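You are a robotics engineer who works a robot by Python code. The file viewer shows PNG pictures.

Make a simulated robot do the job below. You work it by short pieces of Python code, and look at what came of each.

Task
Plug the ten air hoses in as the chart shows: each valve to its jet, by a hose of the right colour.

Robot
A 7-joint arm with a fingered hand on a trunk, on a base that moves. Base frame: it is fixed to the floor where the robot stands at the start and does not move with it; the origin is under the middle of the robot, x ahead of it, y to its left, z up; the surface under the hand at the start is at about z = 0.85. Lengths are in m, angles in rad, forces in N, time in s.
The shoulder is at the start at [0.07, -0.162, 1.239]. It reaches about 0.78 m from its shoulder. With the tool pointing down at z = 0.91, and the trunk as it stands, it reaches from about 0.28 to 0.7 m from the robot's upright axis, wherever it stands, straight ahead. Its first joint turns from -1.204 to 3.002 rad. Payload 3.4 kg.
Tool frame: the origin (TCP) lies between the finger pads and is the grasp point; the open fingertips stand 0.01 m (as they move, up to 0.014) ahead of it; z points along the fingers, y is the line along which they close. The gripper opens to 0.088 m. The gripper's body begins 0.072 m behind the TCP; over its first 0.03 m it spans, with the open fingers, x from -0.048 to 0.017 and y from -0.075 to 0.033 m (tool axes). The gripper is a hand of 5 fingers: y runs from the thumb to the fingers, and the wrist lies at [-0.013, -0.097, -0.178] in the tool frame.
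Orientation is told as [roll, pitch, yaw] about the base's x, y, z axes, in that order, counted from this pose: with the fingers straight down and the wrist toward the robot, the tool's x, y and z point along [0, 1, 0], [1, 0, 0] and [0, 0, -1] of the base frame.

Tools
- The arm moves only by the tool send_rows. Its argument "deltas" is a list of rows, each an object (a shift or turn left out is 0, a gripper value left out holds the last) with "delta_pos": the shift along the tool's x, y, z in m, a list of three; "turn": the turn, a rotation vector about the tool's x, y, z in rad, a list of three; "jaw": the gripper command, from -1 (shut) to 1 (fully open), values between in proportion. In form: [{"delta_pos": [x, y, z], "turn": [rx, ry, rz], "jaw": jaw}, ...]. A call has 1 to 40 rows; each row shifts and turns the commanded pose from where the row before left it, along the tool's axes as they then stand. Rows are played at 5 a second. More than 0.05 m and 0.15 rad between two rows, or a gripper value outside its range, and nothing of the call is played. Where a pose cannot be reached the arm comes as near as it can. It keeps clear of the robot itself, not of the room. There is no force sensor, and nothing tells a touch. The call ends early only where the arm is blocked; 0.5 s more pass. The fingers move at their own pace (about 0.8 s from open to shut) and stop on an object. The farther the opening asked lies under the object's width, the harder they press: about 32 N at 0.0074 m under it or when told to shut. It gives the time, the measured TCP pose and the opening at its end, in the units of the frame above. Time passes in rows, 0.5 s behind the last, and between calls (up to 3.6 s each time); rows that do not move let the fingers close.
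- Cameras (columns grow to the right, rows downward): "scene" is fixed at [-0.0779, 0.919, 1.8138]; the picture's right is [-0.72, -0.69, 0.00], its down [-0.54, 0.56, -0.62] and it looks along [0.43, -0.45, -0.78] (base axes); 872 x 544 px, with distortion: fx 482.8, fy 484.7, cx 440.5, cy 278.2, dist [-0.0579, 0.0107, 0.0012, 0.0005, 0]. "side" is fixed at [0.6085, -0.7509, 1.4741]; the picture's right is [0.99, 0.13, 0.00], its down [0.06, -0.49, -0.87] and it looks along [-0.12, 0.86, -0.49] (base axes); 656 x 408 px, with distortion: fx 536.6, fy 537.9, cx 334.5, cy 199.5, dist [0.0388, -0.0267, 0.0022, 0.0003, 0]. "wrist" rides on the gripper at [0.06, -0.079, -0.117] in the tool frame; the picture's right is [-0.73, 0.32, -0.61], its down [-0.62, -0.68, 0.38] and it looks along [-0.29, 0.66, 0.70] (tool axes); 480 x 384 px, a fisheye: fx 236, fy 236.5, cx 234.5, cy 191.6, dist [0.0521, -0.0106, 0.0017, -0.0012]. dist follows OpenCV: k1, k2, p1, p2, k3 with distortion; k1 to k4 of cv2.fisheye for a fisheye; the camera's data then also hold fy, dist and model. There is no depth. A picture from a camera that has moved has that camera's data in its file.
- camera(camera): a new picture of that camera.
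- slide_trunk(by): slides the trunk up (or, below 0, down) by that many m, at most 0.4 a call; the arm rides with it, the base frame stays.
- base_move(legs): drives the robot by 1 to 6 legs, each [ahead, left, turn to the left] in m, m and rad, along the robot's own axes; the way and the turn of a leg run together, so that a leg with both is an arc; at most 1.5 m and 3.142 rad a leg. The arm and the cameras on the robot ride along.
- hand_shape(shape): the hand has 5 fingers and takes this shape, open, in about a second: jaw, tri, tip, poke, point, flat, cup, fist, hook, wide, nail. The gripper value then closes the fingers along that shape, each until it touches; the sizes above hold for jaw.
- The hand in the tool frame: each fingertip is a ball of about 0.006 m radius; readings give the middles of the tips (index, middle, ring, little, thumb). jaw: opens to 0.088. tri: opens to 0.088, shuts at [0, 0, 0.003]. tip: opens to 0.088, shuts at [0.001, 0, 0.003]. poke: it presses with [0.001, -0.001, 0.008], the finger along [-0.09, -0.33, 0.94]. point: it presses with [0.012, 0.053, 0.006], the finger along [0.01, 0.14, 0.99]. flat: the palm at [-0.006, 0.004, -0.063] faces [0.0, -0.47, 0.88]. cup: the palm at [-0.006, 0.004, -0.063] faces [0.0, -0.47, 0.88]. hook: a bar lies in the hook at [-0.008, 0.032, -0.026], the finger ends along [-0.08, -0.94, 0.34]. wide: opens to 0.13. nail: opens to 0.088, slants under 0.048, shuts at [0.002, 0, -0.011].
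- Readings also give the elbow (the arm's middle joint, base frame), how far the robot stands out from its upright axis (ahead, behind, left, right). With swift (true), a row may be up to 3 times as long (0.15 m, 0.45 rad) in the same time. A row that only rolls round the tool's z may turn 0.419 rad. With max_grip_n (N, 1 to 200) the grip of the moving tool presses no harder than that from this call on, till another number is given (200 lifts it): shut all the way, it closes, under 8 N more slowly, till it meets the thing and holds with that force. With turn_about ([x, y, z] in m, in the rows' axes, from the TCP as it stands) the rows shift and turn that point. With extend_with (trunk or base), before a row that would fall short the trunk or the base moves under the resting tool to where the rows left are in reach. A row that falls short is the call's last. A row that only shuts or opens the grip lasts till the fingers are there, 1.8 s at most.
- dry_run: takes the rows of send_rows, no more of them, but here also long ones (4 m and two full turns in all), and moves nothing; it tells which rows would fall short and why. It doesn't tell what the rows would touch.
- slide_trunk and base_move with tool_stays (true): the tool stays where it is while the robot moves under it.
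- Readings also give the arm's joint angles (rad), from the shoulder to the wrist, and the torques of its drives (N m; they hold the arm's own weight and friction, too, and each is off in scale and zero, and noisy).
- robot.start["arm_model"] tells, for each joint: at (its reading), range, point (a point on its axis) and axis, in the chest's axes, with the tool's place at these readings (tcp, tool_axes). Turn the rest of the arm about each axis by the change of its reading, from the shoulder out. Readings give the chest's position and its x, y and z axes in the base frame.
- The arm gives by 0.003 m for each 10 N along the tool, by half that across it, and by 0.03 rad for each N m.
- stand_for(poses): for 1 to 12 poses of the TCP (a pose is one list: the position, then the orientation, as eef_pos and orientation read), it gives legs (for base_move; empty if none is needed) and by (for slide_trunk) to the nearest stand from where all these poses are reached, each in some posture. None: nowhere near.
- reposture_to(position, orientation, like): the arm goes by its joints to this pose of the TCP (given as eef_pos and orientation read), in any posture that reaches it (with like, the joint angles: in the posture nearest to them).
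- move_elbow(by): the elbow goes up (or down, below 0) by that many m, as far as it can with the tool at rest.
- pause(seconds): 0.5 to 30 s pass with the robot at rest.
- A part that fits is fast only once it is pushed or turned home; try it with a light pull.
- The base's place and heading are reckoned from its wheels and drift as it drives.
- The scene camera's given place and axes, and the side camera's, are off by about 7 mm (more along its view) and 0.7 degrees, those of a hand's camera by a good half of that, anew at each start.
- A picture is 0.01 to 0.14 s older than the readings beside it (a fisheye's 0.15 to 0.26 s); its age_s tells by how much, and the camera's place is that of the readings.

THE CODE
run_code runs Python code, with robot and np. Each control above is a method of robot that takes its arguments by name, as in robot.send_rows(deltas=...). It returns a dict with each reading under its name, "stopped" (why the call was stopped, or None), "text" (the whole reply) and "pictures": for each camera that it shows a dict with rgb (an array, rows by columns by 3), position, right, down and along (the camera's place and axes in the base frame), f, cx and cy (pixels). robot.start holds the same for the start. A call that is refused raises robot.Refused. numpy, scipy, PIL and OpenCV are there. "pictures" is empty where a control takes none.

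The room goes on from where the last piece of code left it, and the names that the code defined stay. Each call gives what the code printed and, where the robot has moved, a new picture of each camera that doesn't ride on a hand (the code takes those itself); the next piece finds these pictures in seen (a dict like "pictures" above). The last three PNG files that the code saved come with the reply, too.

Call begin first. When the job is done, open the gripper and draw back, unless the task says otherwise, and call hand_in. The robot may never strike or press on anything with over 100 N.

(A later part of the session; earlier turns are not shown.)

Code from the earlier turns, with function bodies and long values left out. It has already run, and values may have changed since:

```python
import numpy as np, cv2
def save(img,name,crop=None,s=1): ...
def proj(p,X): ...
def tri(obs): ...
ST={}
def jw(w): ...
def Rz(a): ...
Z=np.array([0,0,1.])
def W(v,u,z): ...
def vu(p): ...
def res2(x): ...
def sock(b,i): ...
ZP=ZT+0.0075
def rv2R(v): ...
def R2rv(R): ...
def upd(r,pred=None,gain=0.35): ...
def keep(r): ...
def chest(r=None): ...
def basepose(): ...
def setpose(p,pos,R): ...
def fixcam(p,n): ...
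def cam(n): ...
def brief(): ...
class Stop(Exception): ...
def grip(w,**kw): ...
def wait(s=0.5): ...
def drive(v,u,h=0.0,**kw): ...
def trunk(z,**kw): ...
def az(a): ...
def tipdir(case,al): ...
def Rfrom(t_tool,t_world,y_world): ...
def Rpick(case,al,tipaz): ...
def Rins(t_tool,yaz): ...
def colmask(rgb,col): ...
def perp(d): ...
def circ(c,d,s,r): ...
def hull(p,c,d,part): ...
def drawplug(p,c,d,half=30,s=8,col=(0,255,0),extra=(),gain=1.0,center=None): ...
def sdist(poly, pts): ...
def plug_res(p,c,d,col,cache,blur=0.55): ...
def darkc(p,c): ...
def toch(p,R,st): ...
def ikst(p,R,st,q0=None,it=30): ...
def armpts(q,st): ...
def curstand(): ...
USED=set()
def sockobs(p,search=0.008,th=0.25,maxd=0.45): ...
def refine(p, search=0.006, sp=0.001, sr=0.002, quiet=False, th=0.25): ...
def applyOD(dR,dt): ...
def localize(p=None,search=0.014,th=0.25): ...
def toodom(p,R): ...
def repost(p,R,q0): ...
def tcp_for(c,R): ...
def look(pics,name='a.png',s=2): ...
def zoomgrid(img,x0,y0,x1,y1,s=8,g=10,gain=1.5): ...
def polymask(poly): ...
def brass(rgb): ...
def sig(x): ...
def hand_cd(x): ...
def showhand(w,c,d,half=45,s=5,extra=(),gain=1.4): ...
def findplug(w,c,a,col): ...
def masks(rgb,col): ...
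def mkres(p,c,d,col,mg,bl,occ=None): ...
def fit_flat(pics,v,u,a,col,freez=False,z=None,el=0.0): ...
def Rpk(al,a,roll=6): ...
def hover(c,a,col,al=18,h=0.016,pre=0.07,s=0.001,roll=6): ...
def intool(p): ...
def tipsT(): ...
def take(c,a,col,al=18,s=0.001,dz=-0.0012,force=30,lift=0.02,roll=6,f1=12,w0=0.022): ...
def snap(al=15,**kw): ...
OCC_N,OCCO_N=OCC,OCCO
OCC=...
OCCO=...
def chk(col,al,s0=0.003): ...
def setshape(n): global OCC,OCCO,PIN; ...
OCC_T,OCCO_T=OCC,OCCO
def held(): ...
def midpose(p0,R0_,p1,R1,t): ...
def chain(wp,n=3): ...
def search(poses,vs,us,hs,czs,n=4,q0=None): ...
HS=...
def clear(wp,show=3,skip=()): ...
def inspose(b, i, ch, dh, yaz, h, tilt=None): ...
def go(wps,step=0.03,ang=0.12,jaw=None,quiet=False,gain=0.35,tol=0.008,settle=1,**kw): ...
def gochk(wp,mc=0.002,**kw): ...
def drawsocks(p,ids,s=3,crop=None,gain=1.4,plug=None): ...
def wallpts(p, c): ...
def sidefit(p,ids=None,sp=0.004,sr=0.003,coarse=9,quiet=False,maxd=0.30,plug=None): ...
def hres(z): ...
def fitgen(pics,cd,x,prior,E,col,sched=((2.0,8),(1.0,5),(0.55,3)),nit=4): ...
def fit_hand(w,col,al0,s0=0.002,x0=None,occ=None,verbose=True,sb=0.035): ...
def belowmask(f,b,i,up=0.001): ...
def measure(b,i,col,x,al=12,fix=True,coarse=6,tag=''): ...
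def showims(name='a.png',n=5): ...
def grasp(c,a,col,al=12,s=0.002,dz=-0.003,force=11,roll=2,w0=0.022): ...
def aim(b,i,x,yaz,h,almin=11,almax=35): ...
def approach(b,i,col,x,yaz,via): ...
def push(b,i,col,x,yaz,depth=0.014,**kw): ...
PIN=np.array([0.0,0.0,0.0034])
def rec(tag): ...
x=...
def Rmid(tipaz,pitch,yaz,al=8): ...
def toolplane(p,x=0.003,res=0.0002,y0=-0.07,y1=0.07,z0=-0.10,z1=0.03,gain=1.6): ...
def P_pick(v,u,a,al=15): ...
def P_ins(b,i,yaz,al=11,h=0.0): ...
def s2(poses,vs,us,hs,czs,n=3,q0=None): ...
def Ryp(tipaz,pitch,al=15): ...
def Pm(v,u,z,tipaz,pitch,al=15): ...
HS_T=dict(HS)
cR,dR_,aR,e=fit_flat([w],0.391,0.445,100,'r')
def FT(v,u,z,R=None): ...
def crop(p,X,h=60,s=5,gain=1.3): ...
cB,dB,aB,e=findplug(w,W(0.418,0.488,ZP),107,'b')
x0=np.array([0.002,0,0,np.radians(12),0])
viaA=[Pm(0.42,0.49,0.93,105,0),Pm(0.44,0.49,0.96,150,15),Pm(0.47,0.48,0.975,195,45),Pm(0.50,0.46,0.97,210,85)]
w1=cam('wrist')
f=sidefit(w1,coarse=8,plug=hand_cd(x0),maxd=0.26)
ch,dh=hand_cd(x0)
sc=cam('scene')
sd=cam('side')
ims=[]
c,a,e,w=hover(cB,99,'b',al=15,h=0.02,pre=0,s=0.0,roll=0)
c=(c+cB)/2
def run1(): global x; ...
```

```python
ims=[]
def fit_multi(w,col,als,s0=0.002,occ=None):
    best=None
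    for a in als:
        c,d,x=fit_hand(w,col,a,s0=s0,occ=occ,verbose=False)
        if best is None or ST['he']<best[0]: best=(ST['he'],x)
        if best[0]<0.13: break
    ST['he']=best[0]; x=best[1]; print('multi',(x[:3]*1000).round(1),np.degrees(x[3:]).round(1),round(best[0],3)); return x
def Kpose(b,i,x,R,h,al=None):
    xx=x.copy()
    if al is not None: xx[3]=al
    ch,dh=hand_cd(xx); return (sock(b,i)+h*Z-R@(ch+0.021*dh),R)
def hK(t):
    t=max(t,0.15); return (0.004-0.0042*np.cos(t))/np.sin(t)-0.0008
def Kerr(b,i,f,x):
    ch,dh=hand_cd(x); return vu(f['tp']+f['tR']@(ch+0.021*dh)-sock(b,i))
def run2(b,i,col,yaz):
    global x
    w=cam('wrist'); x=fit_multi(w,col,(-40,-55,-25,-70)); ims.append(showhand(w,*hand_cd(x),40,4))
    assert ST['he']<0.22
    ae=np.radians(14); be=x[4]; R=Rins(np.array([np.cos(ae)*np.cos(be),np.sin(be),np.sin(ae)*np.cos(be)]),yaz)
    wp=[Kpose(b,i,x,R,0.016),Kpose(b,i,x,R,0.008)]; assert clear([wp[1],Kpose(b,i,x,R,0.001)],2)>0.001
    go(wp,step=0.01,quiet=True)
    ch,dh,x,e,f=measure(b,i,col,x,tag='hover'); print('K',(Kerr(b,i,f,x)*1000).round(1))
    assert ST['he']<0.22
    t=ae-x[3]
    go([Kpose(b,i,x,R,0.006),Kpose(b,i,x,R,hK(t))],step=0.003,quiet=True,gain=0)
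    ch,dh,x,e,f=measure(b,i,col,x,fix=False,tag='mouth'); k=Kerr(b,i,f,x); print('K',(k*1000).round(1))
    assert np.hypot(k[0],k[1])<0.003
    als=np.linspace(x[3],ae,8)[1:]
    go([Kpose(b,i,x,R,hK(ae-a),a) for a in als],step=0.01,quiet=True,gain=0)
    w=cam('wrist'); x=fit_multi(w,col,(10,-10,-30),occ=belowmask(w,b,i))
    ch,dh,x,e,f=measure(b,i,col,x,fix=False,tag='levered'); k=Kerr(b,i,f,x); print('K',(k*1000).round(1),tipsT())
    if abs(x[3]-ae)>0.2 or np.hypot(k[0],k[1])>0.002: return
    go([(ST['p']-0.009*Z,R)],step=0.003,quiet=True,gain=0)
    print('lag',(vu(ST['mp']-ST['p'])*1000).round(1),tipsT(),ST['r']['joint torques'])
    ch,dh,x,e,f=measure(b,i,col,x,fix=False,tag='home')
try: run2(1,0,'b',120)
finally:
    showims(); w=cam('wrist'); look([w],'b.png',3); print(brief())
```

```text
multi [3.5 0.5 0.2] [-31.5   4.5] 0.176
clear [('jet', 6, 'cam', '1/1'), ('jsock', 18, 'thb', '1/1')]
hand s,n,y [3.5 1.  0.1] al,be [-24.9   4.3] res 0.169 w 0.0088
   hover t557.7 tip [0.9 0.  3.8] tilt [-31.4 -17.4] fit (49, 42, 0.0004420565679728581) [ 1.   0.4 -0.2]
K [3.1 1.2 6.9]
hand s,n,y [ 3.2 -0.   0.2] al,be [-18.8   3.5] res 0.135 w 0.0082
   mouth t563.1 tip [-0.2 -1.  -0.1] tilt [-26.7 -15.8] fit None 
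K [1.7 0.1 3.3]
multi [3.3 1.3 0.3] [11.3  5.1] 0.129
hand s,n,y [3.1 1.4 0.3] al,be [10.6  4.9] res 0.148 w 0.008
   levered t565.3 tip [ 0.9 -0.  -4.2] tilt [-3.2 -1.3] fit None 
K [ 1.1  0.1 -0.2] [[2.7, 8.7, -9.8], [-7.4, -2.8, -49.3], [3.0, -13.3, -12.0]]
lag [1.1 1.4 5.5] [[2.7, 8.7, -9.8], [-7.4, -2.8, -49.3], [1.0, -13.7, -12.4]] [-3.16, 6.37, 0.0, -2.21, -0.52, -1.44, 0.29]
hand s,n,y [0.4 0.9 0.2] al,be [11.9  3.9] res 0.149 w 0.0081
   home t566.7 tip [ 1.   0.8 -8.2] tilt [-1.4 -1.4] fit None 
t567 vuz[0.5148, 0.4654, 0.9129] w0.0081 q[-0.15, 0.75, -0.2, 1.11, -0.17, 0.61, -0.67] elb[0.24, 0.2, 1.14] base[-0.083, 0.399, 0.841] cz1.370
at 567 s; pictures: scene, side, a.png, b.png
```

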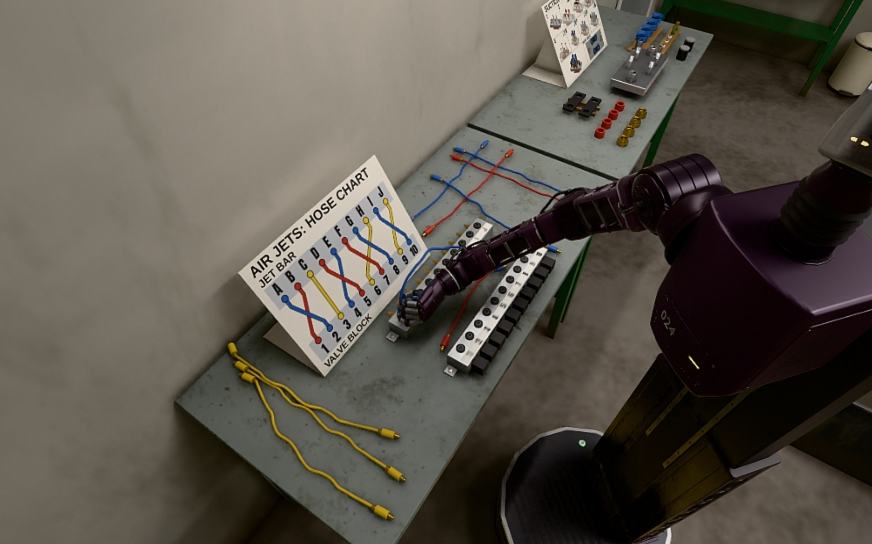

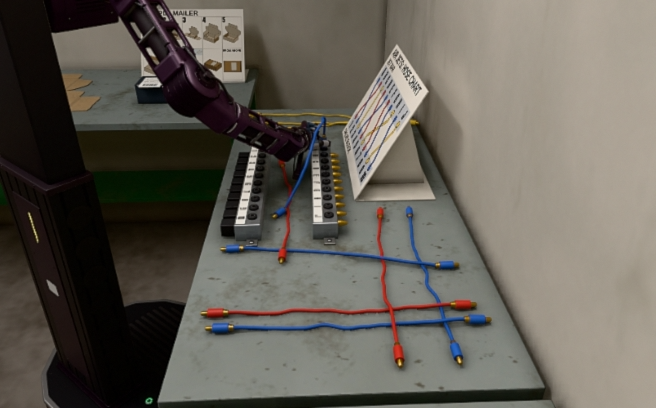

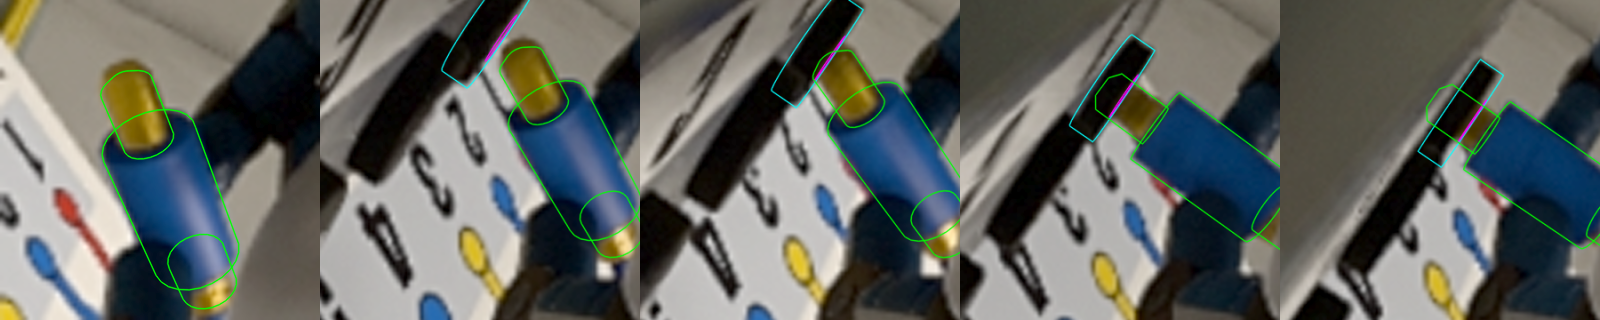

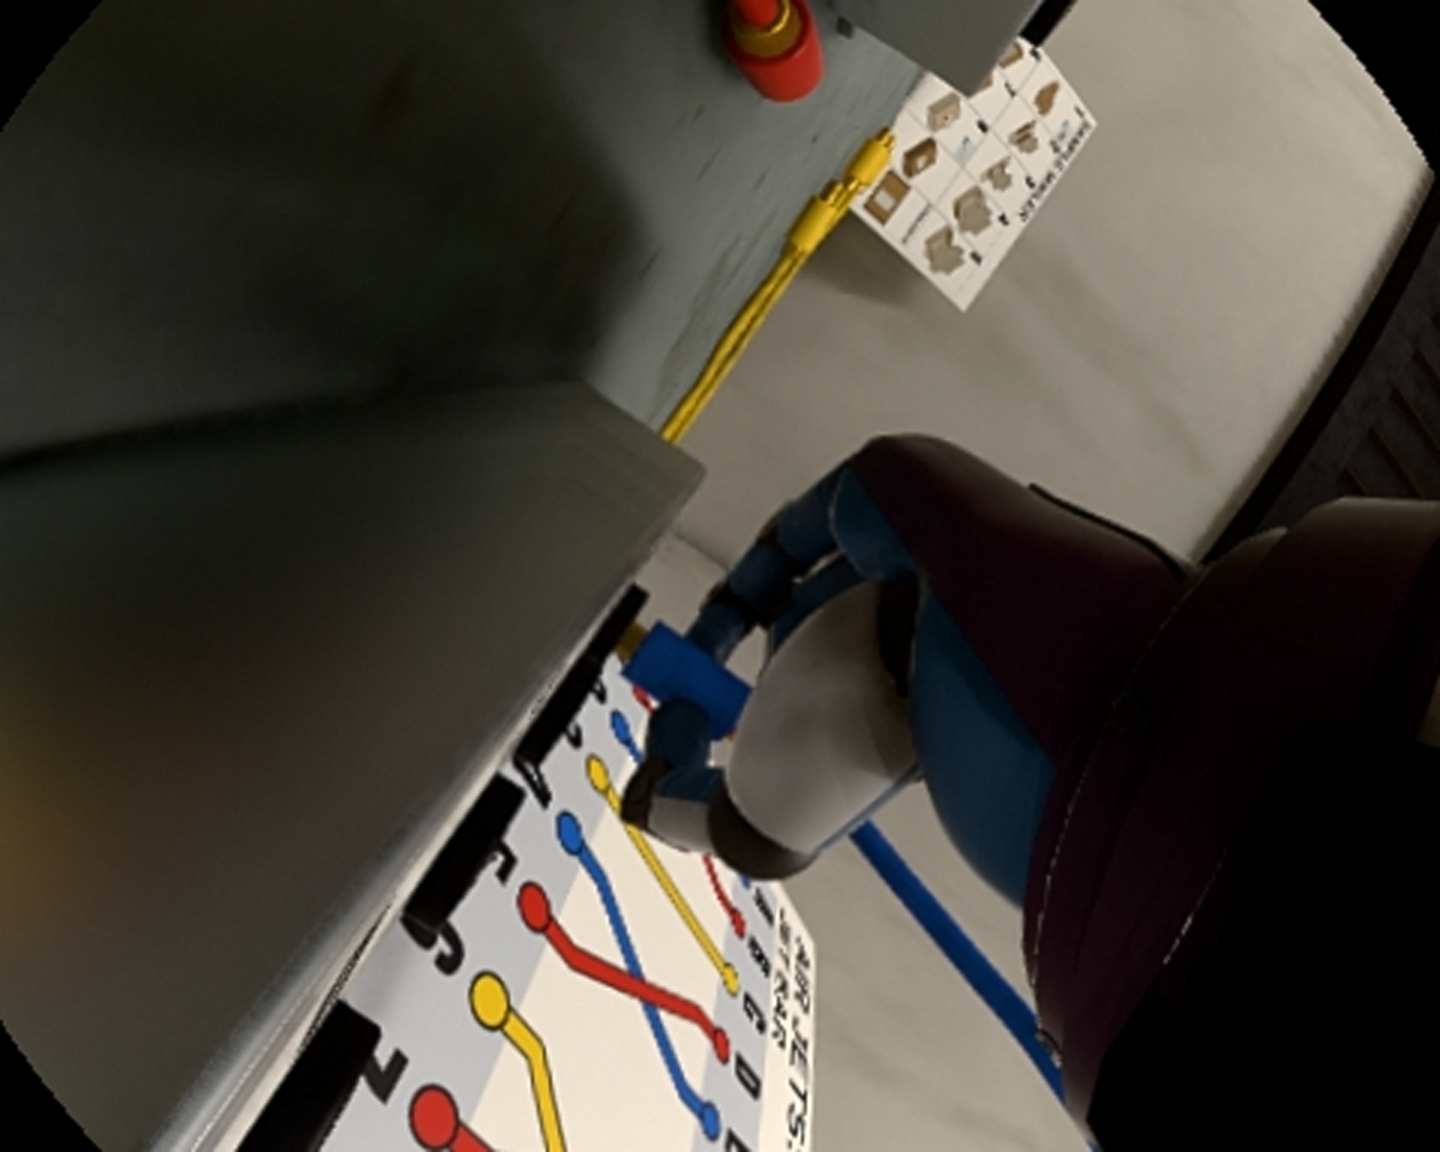

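```python
ims=[]; LOG=[]
def rec(tag): LOG.append((tag,ST['mp'].copy(),ST['p'].copy(),np.array(ST['r']['joint torques']),ST['q'].copy())); print(tag,'lag',(vu(ST['mp']-ST['p'])*1000).round(1),'rot',(vu(R2rv(ST['mR']@ST['R'].T))*1000).round(0),tipsT(),ST['r']['joint torques'])
clear([(ST['mp'],ST['mR']),(ST['mp']-0.005*Z,ST['mR'])],4)
wait(0.5); rec('start'); ch,dh,x,e,f=measure(1,0,'b',x,fix=False,tag='0')
for k in range(3):
    if e[2]<-0.0118: break
    go([(ST['p']-0.002*Z,ST['R'])],step=0.002,quiet=True,gain=0); rec(k)
    ch,dh,x,e,f=measure(1,0,'b',x,fix=False,tag=str(k))
    if x[0]<-0.005: break
showims()
```

```text
clear [('jet', 9, 'idip', '1/1'), ('jsock', 11, 'thip', '1/1'), ('table', 23, 'cam', '1/1'), ('noz', 26, 'thip', '1/1')]
start lag [1.  1.3 5.2] rot [ 5. -2.  2.] [[2.7, 8.7, -9.8], [-7.4, -2.8, -49.3], [1.0, -13.7, -12.4]] [-3.11, 7.08, -0.04, -2.04, -0.48, -1.55, 0.31]
hand s,n,y [0.3 0.8 0.2] al,be [13.5  3.9] res 0.13 w 0.0079
   0 t567.4 tip [ 1.4  1.1 -8.2] tilt [-0.  -0.5] fit None 
0 lag [ 0.5 -0.2  4.2] rot [ 4. -1.  1.] [[2.7, 8.7, -9.8], [-7.4, -2.8, -49.3], [1.7, -13.4, -12.4]] [-2.14, 7.49, 0.94, -2.0, -0.32, -1.43, 0.23]
hand s,n,y [1.  0.8 0.2] al,be [8.9 2.2] res 0.133 w 0.0079
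   0 t568.0 tip [ -0.8  -2.2 -10.5] tilt [-3.2 -4.4] fit None 
1 lag [0.7 0.1 5.6] rot [ 2. -1. -0.] [[2.7, 8.7, -9.8], [-7.4, -2.8, -49.3], [1.7, -13.4, -12.4]] [-3.12, 6.86, 0.04, -2.62, -0.44, -1.69, 0.29]
hand s,n,y [2.5 0.8 0.1] al,be [3.7 0.6] res 0.098 w 0.0079
   1 t568.7 tip [ -2.5  -3.3 -13.4] tilt [-6.9 -8.3] fit None
at 569 s; pictures: scene, side, a.png
```

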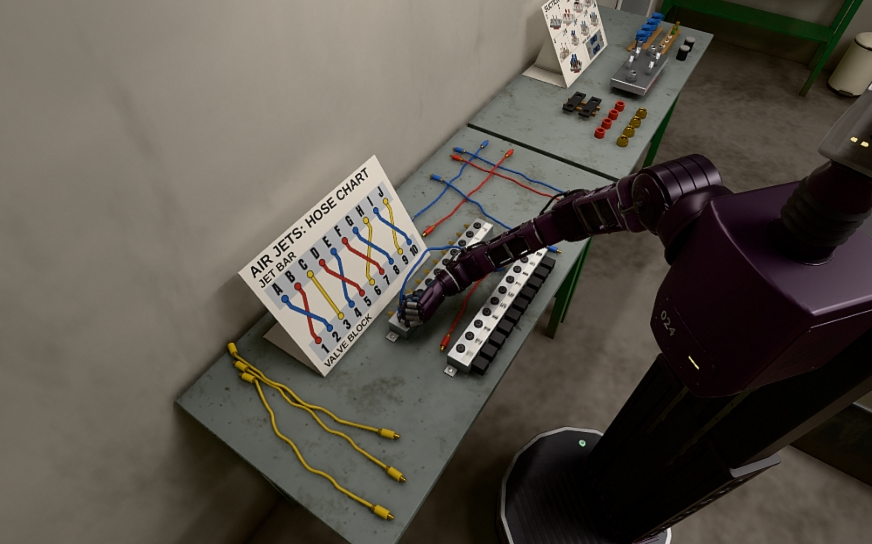

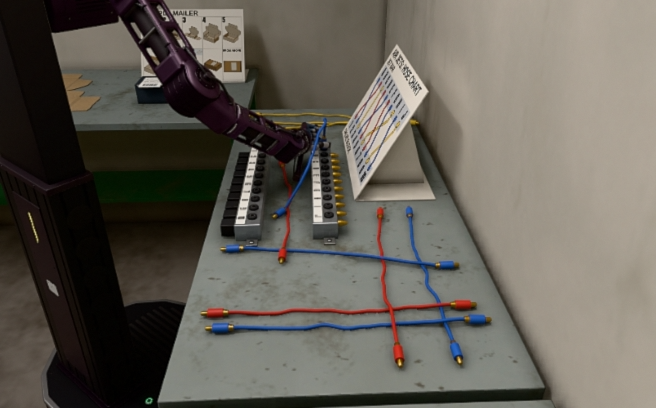

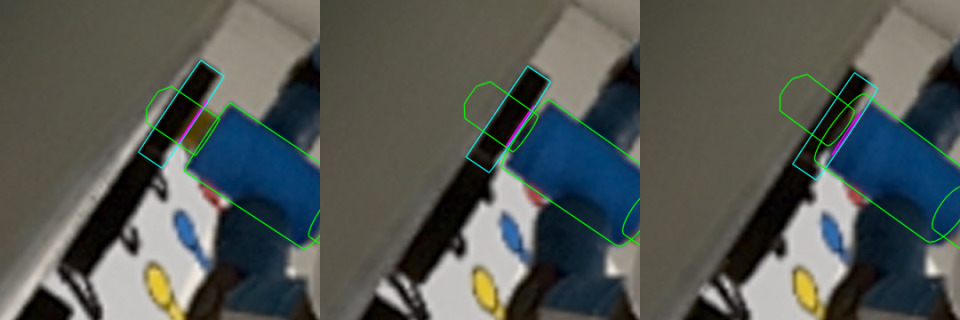

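```python
ims=[]
def sockview(b,i,p=None,half=40,s=5,gain=1.4):
    p=p or cam('wrist'); return drawplug(p,sock(b,i)+0.013*Z,-Z,half,s,gain=gain,center=sock(b,i)+0.008*Z)
for k in range(4):
    go([(ST['p']+0.002*Z,ST['R'])],step=0.002,quiet=True,gain=0); rec('up%d'%k); ims.append(sockview(1,0))
    if (ST['mp']-ST['p'])[2]<-0.001: break
go([(ST['p']-0.001*Z,ST['R'])],quiet=True,gain=0)
grip(0.03); wait(0.5); rec('open'); ims.append(sockview(1,0))
zh=ST['R'][:,2]*[1,1,0]; zh/=np.linalg.norm(zh)
go([(ST['p']-0.012*zh+0.002*Z,ST['R']),(ST['p']-0.03*zh+0.012*Z,ST['R'])],step=0.008); w=cam('wrist'); ims.append(sockview(1,0,w))
USED.add((1,0)); showims(); look([w],'b.png',3)
```

```text
up0 lag [0.9 0.2 4.1] rot [ 1. -0.  3.] [[2.7, 8.7, -9.8], [-7.4, -2.8, -49.3], [2.4, -11.9, -11.7]] [-1.76, 9.0, 2.29, -1.09, -0.03, -1.41, 0.15]
up1 lag [1.2 0.3 3.3] rot [-1.  1.  0.] [[2.7, 8.7, -9.8], [-7.4, -2.8, -49.3], [3.3, -12.8, -12.5]] [-0.05, 9.07, 2.77, 0.64, 0.04, -0.64, 0.17]
up2 lag [1.6 1.4 2. ] rot [-1.  3. -2.] [[2.7, 8.7, -9.8], [-7.4, -2.8, -49.3], [3.3, -12.8, -12.5]] [1.3, 9.83, 4.09, 1.36, 0.33, -0.19, 0.04]
up3 lag [1.7 2.3 0.6] rot [-5.  3. -3.] [[2.7, 8.7, -9.8], [-7.4, -2.8, -49.3], [3.4, -12.6, -11.9]] [1.83, 10.67, 4.68, 2.22, 0.49, 0.04, 0.04]
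open lag [-0.9 -0.3  1.3] rot [-2. -0. -0.] [[1.0, 20.5, -10.2], [-8.0, -3.4, -38.9], [0.9, -20.9, -11.8]] [2.8, 8.79, 3.31, 2.52, 0.3, 0.43, 0.07]
t575 vuz[0.4906, 0.4484, 0.9236] w0.0299 q[-0.32, 0.77, -0.12, 1.3, -0.14, 0.54, -0.69] elb[0.22, 0.17, 1.15] base[-0.083, 0.399, 0.841] cz1.370  err [ 3.3 -1.2  1.2] 0.004
at 575 s; pictures: scene, side, a.png, b.png
```

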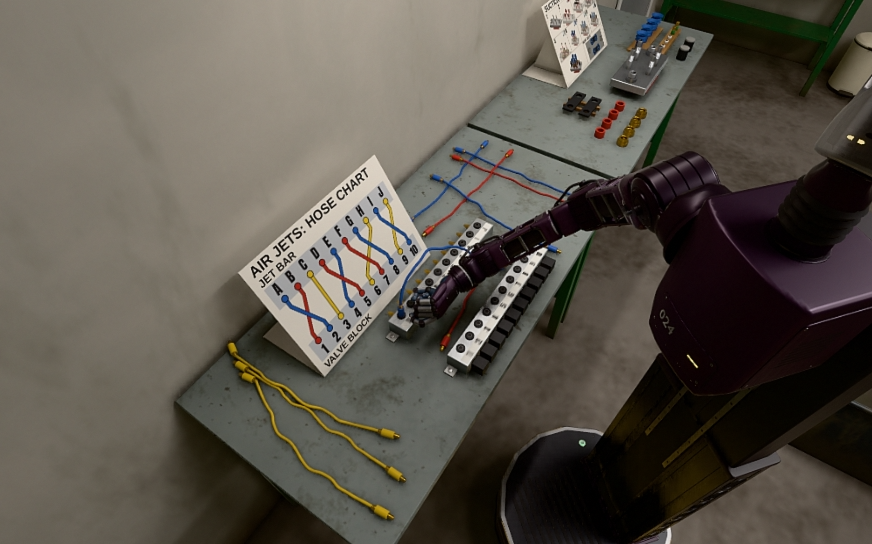

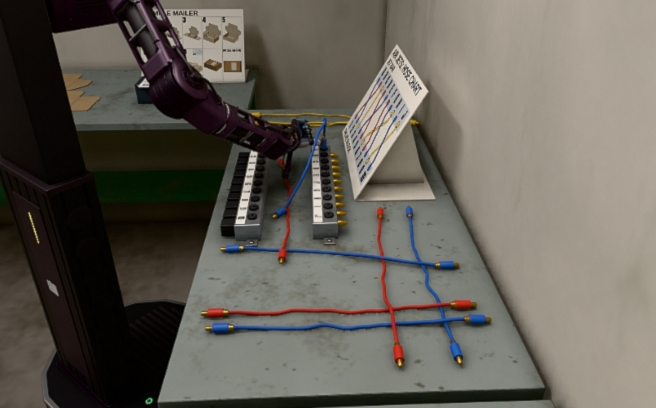

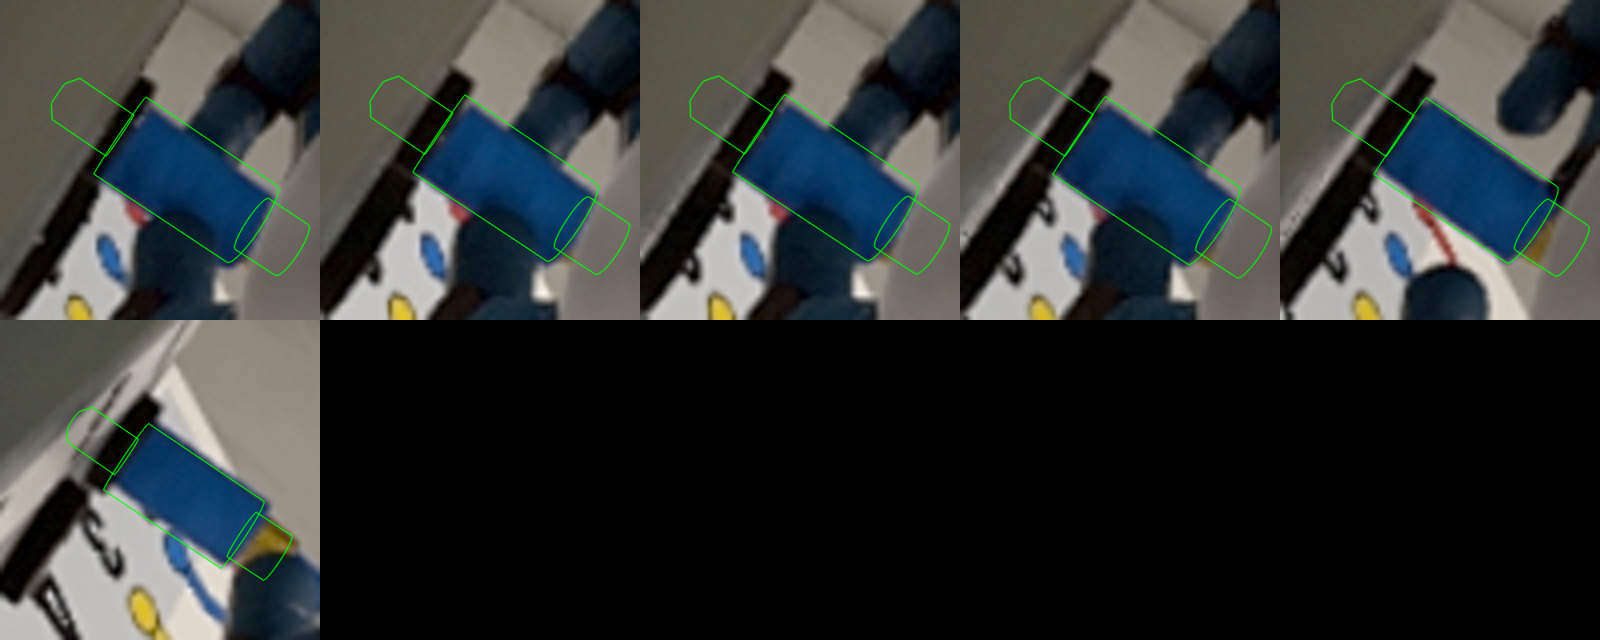

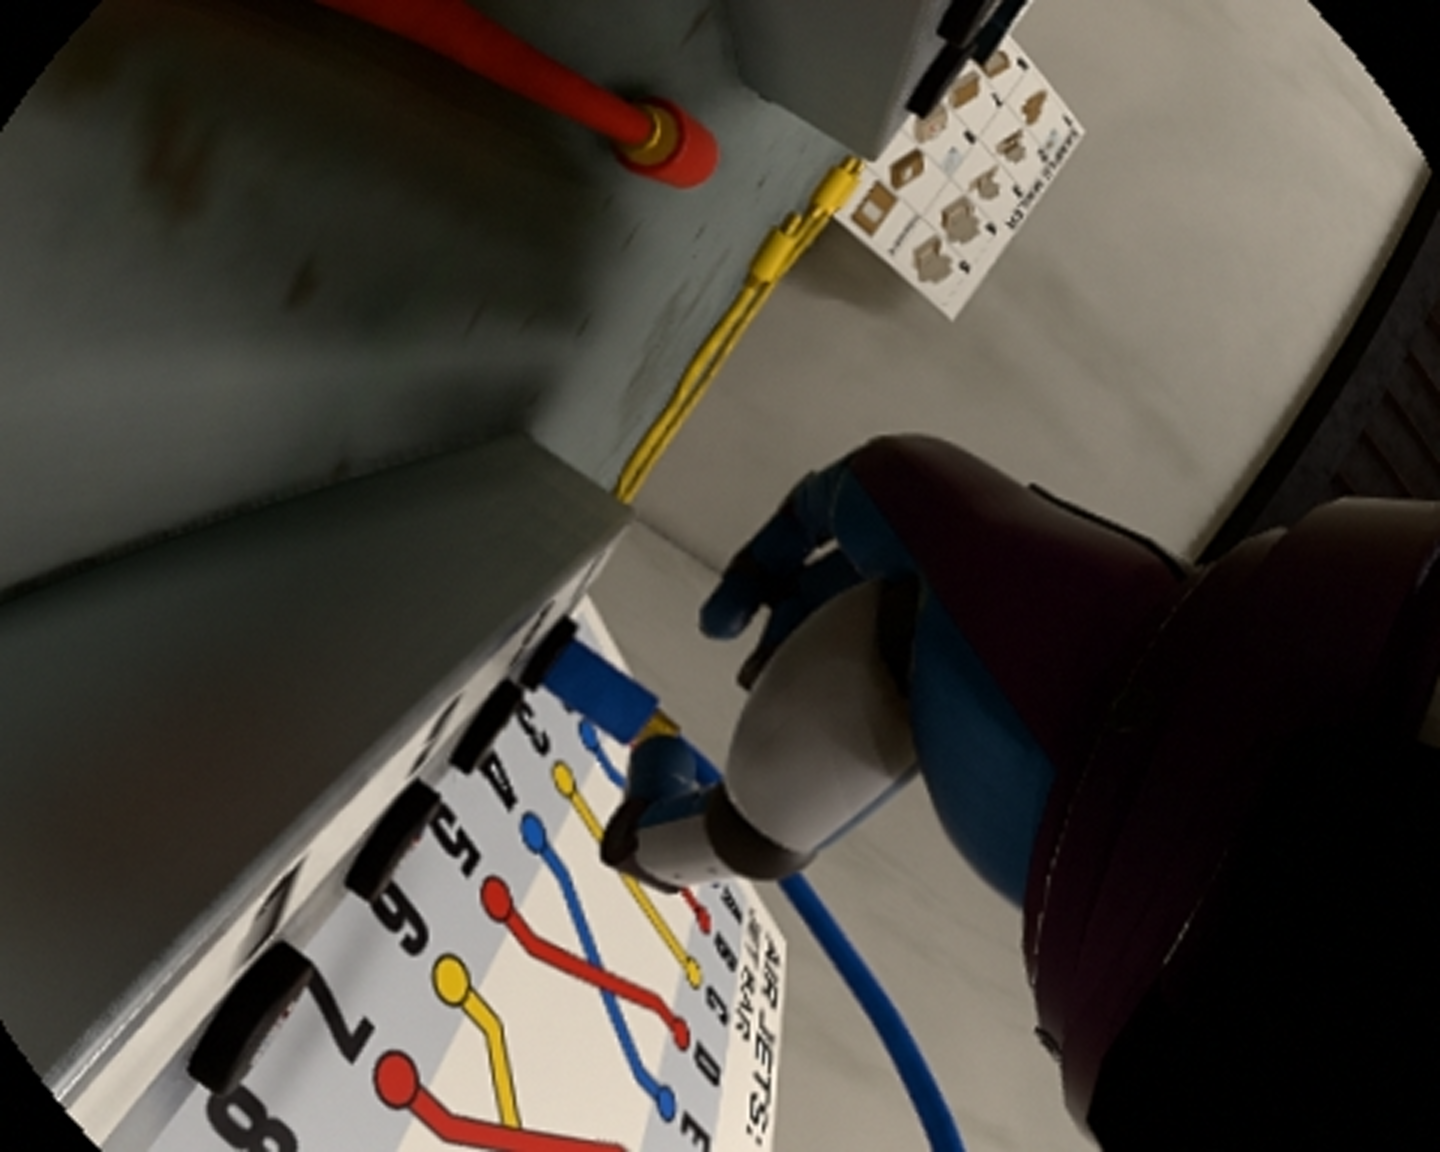

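```python
gochk([(ST['p']+W(-0.02,0,0.03),ST['R']),(ST['p']+W(-0.10,0,0.10),ST['R']),Pm(0.36,0.45,1.08,195,45),Pm(0.36,0.42,1.10,150,10)],ang=0.14)
wait(0.5); w=cam('wrist'); sc=cam('scene'); sd=cam('side')
look([w],'a.png',3); save(np.hstack([crop(sc,W(0.43,0.3,0.9),110,4),crop(sd,W(0.43,0.25,0.9),110,4)]),'b.png')
```

```text
t580 vuz[0.3589, 0.4206, 1.0894] w0.0299 q[-0.78, 0.95, 0.66, 2.38, 1.09, -1.08, 0.19] elb[0.21, 0.09, 1.23] base[-0.083, 0.399, 0.841] cz1.370  err [-2.   1.2  0.5] 0.005
at 581 s; pictures: scene, side, a.png, b.png
```

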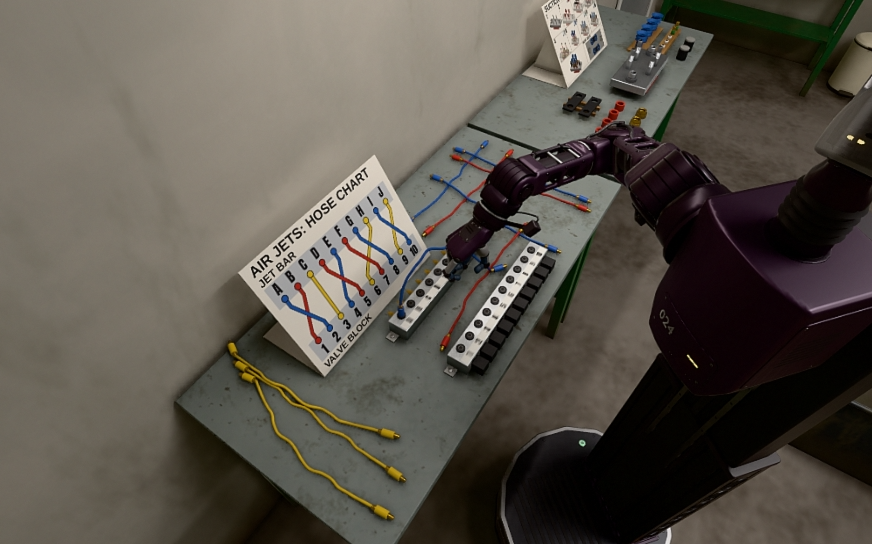

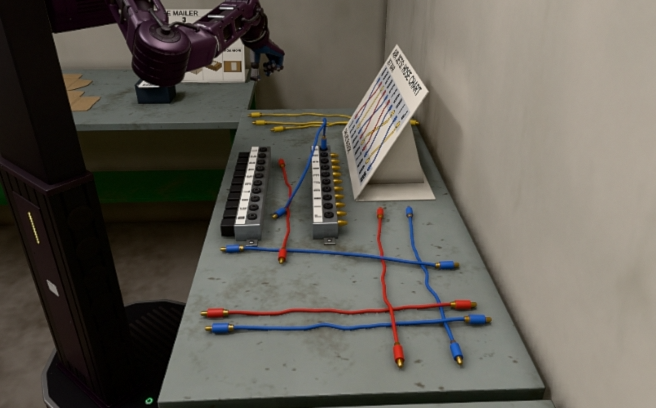

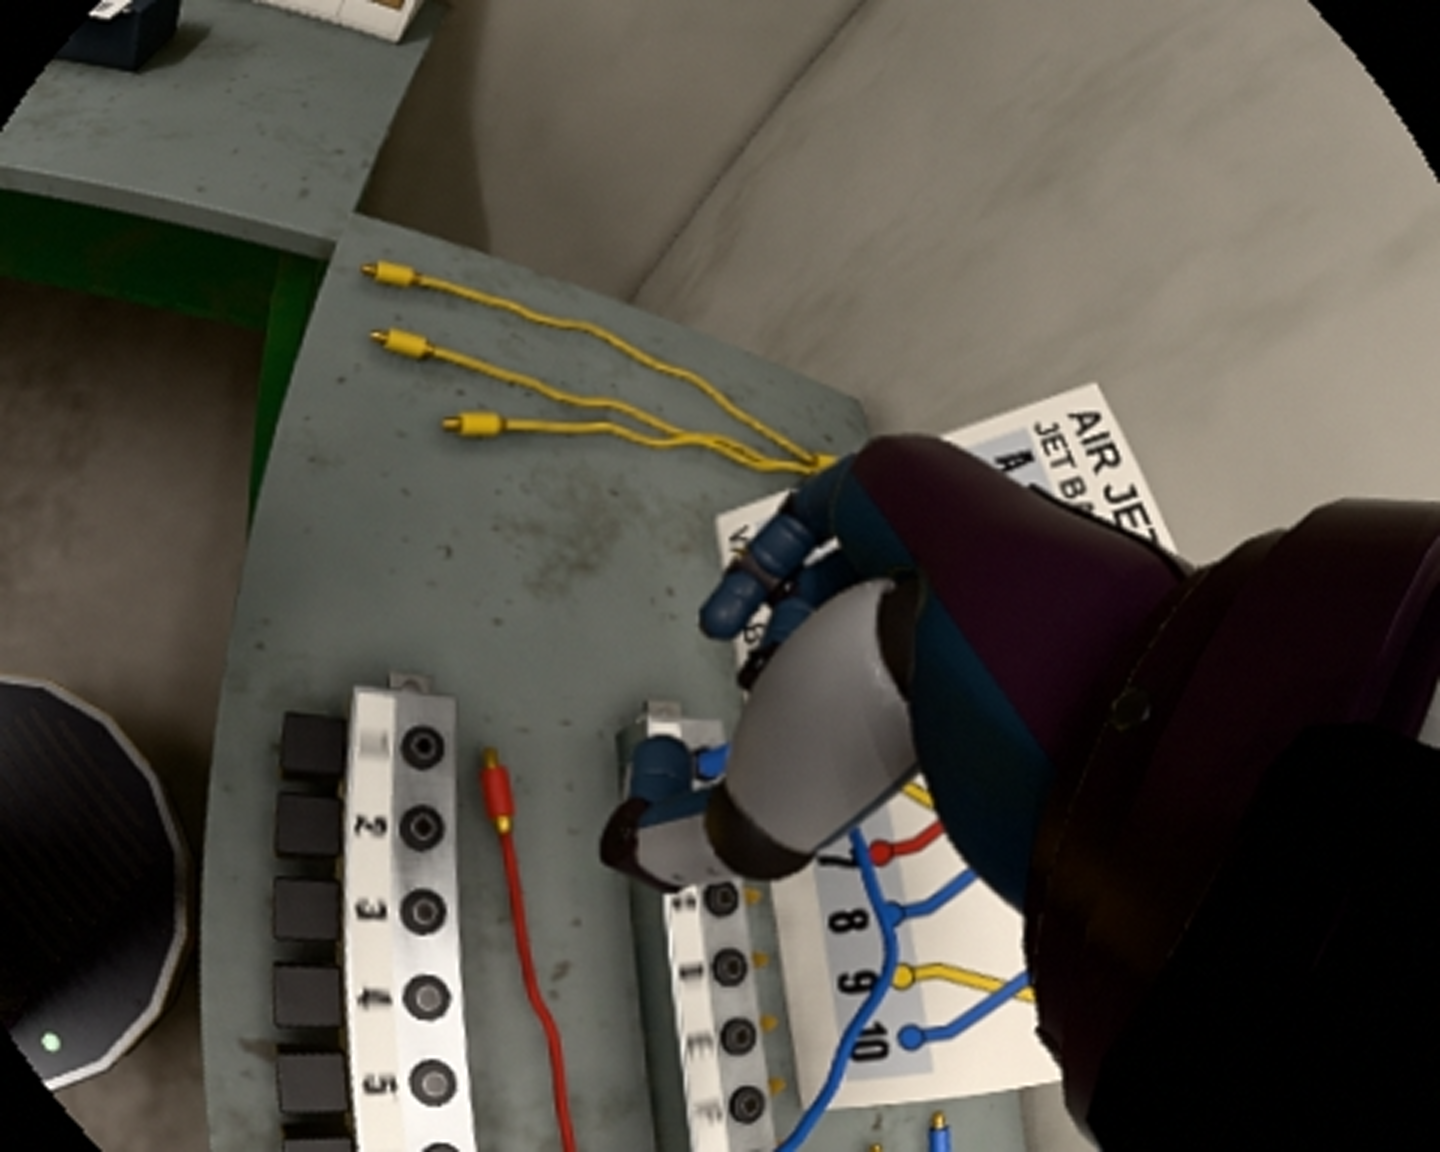

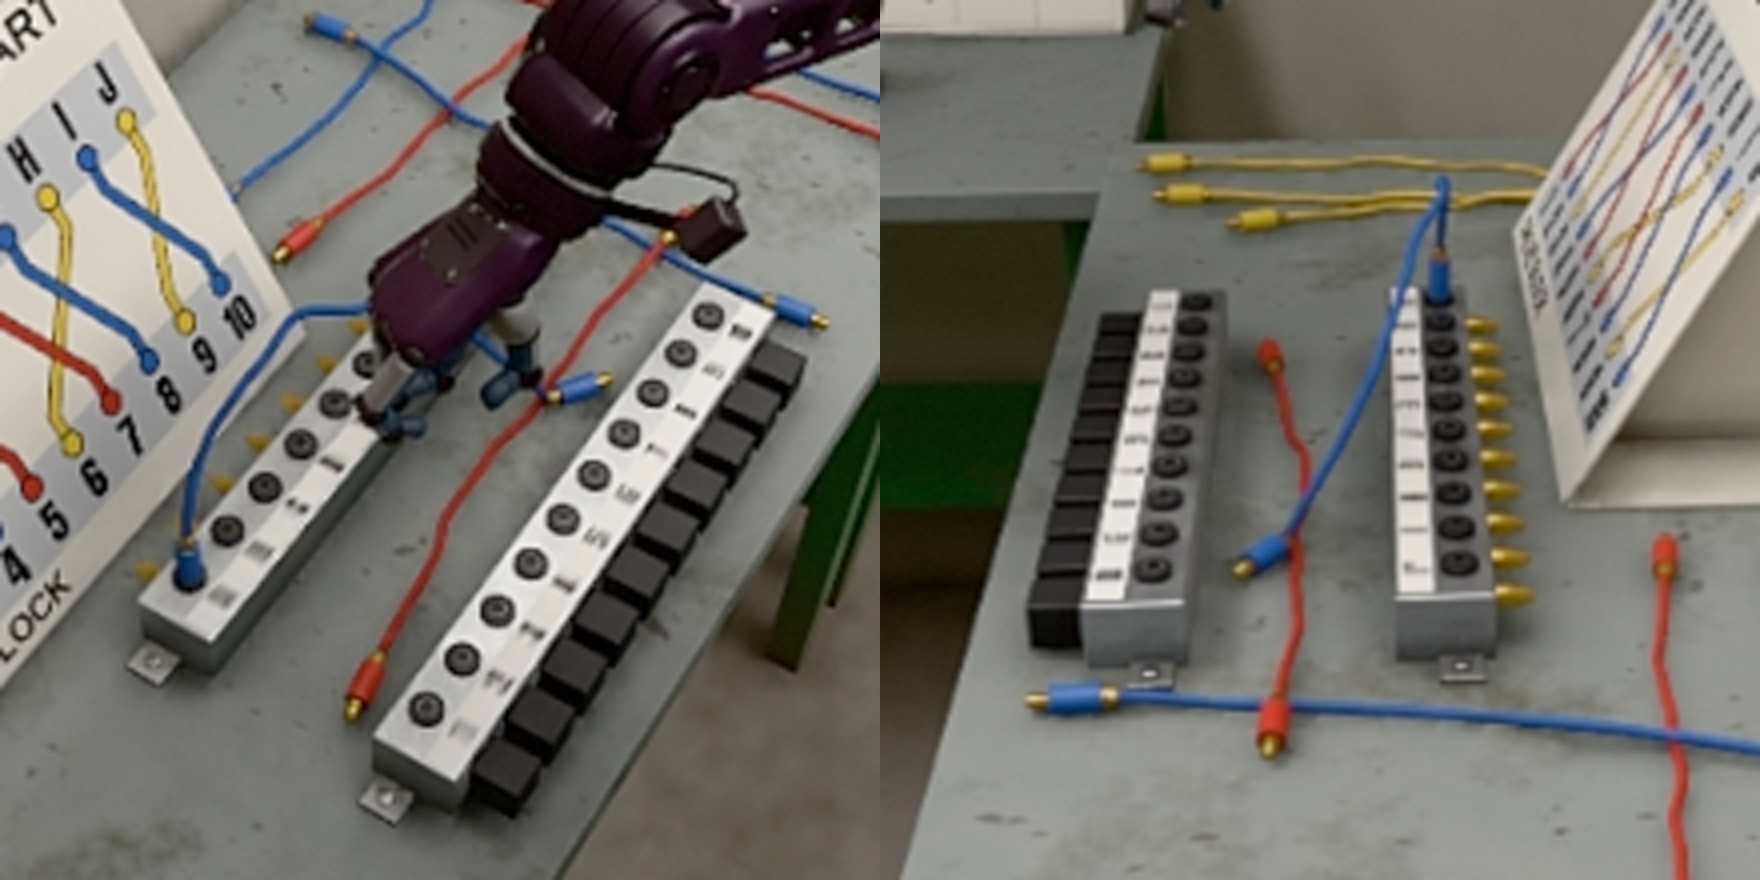

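```python
HS_N=dict(HS)
def setshape(n):
    global PIN,OCC,OCCO
    keep(robot.hand_shape(shape=n)); HS.clear()
    if n=='nail': PIN=np.array([0.002,0.0,-0.0110]); OCC,OCCO=OCC_N,OCCO_N; HS.update(HS_N)
    else: PIN=np.array([0.0,-0.0006,0.003]); OCC,OCCO=OCC_T,OCCO_T; HS.update(HS_T)
print('blue tail',vu(tri([(sc,proj(sc,W(0.39,0.18,ZP))),(sd,proj(sd,W(0.39,0.18,ZP)))])[0]) if 0 else '')
cT,dT,aT,e=fit_flat([sc,sd],0.39,0.18,235,'b',freez=True); print(vu(cT),aT,vu(dT),e)
setshape('tip'); grip(0.024)
for roll in (0,-8,-14,-20):
    R=Rpk(12,96,roll); P=(tcp_for(cR,R),R); print(roll); clear([P,P],3)
R=Rpk(12,98,-14)
repost(tcp_for(W(0.40,0.46,1.02),R),R,[-0.1,0.9,-0.5,1.7,0.1,-0.8,1.5])
go([(tcp_for(W(0.395,0.45,0.93),R),R)]); wait(0.5); w=cam('wrist'); w=localize(w)
cR,dR_,aR,e=findplug(w,cR,aR,'r'); print(vu(cR),aR,e)
look([w],'a.png',2); save(np.hstack([drawplug(sc,cT,dT,30,8),drawplug(sd,cT,dT,30,8),drawplug(w,cR,dR_,40,6)]),'b.png')
```

```text
blue tail 
[0.3967 0.1904 0.8598] 238.32566304573746 [-0.525  -0.8509 -0.017 ] 0.12990956575824392
0
clear [('vsock', 2, 'thmcp', '0/1'), ('valve', 2, 'thip', '0/1'), ('table', 11, 'mdip', '0/1')]
-8
clear [('valve', 5, 'thip', '0/1'), ('table', 7, 'mdip', '0/1'), ('vsock', 9, 'thmcp', '0/1')]
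-14
clear [('table', 4, 'mdip', '0/1'), ('valve', 8, 'thip', '0/1'), ('vsock', 14, 'thip', '0/1')]
-20
clear [('table', 1, 'mdip', '0/1'), ('valve', 11, 'thip', '0/1'), ('vsock', 17, 'thip', '0/1')]
like [ 0.16  1.44 -0.71  2.16  0.69 -1.01  1.73] 0.35
repost t586 vuz[0.4018, 0.4605, 1.023] w0.0231 q[0.15, 1.43, -0.68, 2.18, 0.7, -1.05, 1.72] elb[0.34, 0.17, 1.31] base[-0.083, 0.399, 0.841] cz1.368 
t588 vuz[0.3937, 0.4523, 0.9307] w0.0231 q[0.03, 1.25, -0.74, 1.98, 0.44, -0.92, 1.76] elb[0.32, 0.17, 1.25] base[-0.083, 0.399, 0.841] cz1.369  err [-2.7  2.7 -2. ] 0.012
localize n 5 good 5 shift [-1.   0.  -1.1] yaw 0.0017 tilt [ 0.0007 -0.0001] res 0.02
[0.3922 0.446  0.8578] 100.73683869299674 0.08195717387995
at 588 s; pictures: scene, side, a.png, b.png
```

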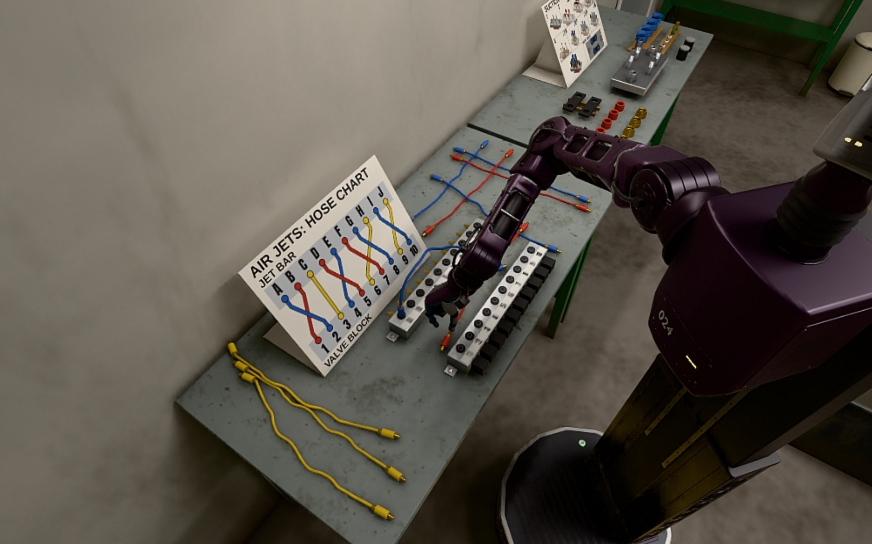

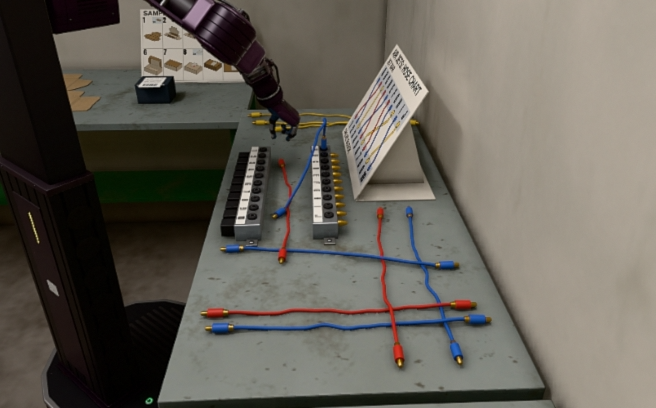

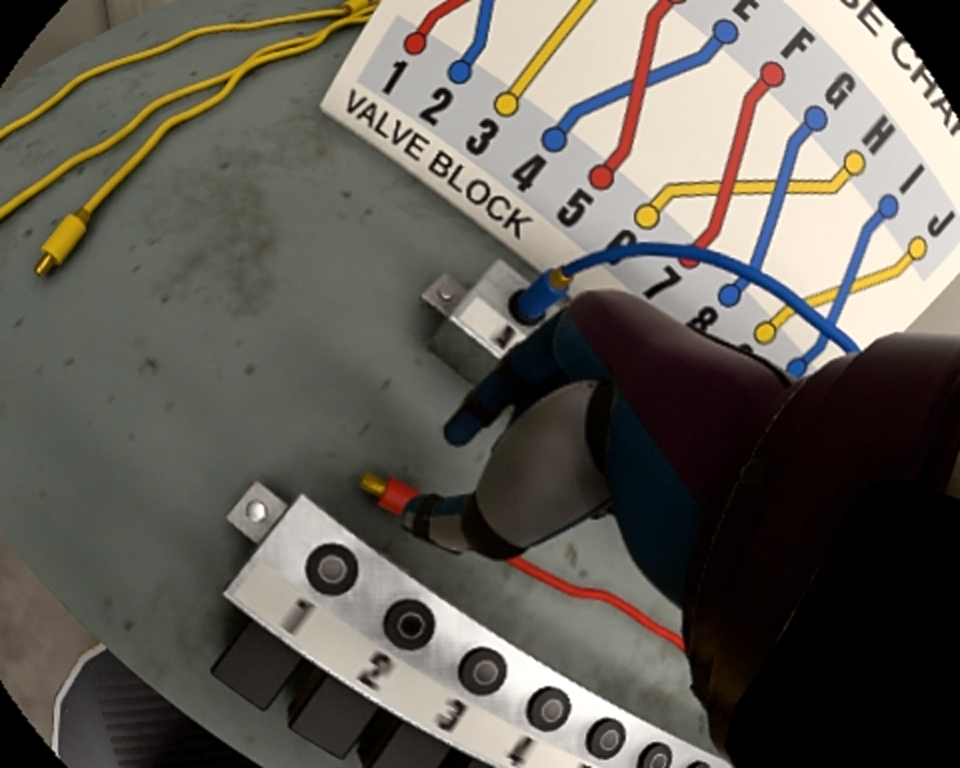

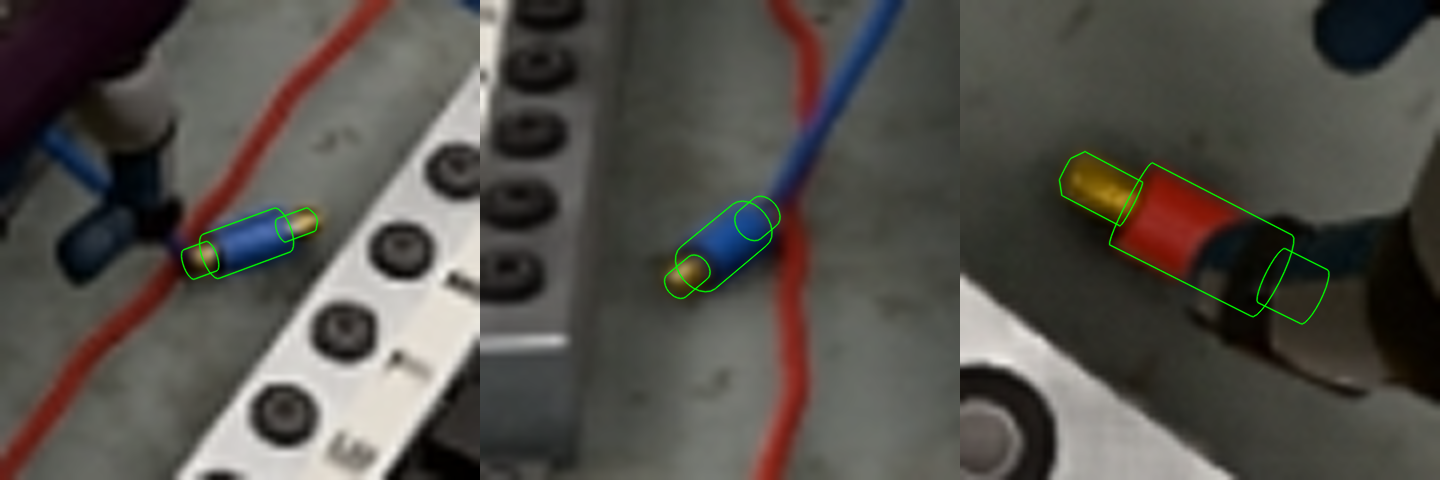

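```python
ims=[]
c,a,e,w=hover(cR,99,'r',al=18,h=0.02,pre=0,s=0.0,roll=-6); ims.append(drawplug(w,c,az(a),40,4,gain=1.4))
c=(c+cR)/2
ok,x=grasp(c,98,'r',al=18,s=0.001,dz=-0.0005,force=11,roll=-6,w0=0.023); print(ok)
def Pk(v,u,z,a,al=18,roll=0): R=Rpk(al,a,roll); return (tcp_for(W(v,u,z),R),R)
try:
    assert ST['r']['grip_width']>0.008
    go([Pk(0.415,0.52,0.872,95),Pk(0.42,0.60,0.87,92)],step=0.02); s1=cam('side')
    go([Pk(0.425,0.665,0.868,90)],step=0.012); s2_=cam('side'); chk('r',18)
    ims+= [crop(s,W(0.41,0.22,0.86),50,4) for s in (s1,s2_)]
finally: showims()
```

```text
t590 vuz[0.3938, 0.4453, 0.8812] w0.0231 q[-0.12, 1.12, -0.73, 1.82, 0.03, -0.72, 1.98] elb[0.29, 0.17, 1.22] base[-0.084, 0.398, 0.843] cz1.370  err [0.6 0.1 0.6] 0.001
plug [0.3917 0.4462 0.8578] 100.5 res 0.064 moved [-0.5  0.2 -0. ]
hand s,n,y [ 1.6 -1.2  0.1] al,be [16.8  0.3] res 0.061 w 0.0103
   t594.1 [[0.6, 12.6, 2.9], [-6.6, -2.4, -46.1], [1.0, -10.9, 2.2]]
True
t596 vuz[0.4221, 0.5998, 0.8737] w0.0103 q[0.26, 0.66, -0.77, 1.54, -0.04, -1.0, 1.8] elb[0.27, 0.29, 1.13] base[-0.084, 0.398, 0.843] cz1.370  err [1.5 0.7 0.8] 0.008
t599 vuz[0.4262, 0.664, 0.8703] w0.0103 q[0.41, 0.48, -0.81, 1.32, -0.05, -1.03, 1.76] elb[0.27, 0.36, 1.12] base[-0.084, 0.398, 0.843] cz1.370  err [ 0.6 -0.  -0.6] 0.008
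hand s,n,y [ 1.7 -0.9  0.1] al,be [14.7  0.1] res 0.063 w 0.0103
at 599 s; pictures: scene, side, a.png
```

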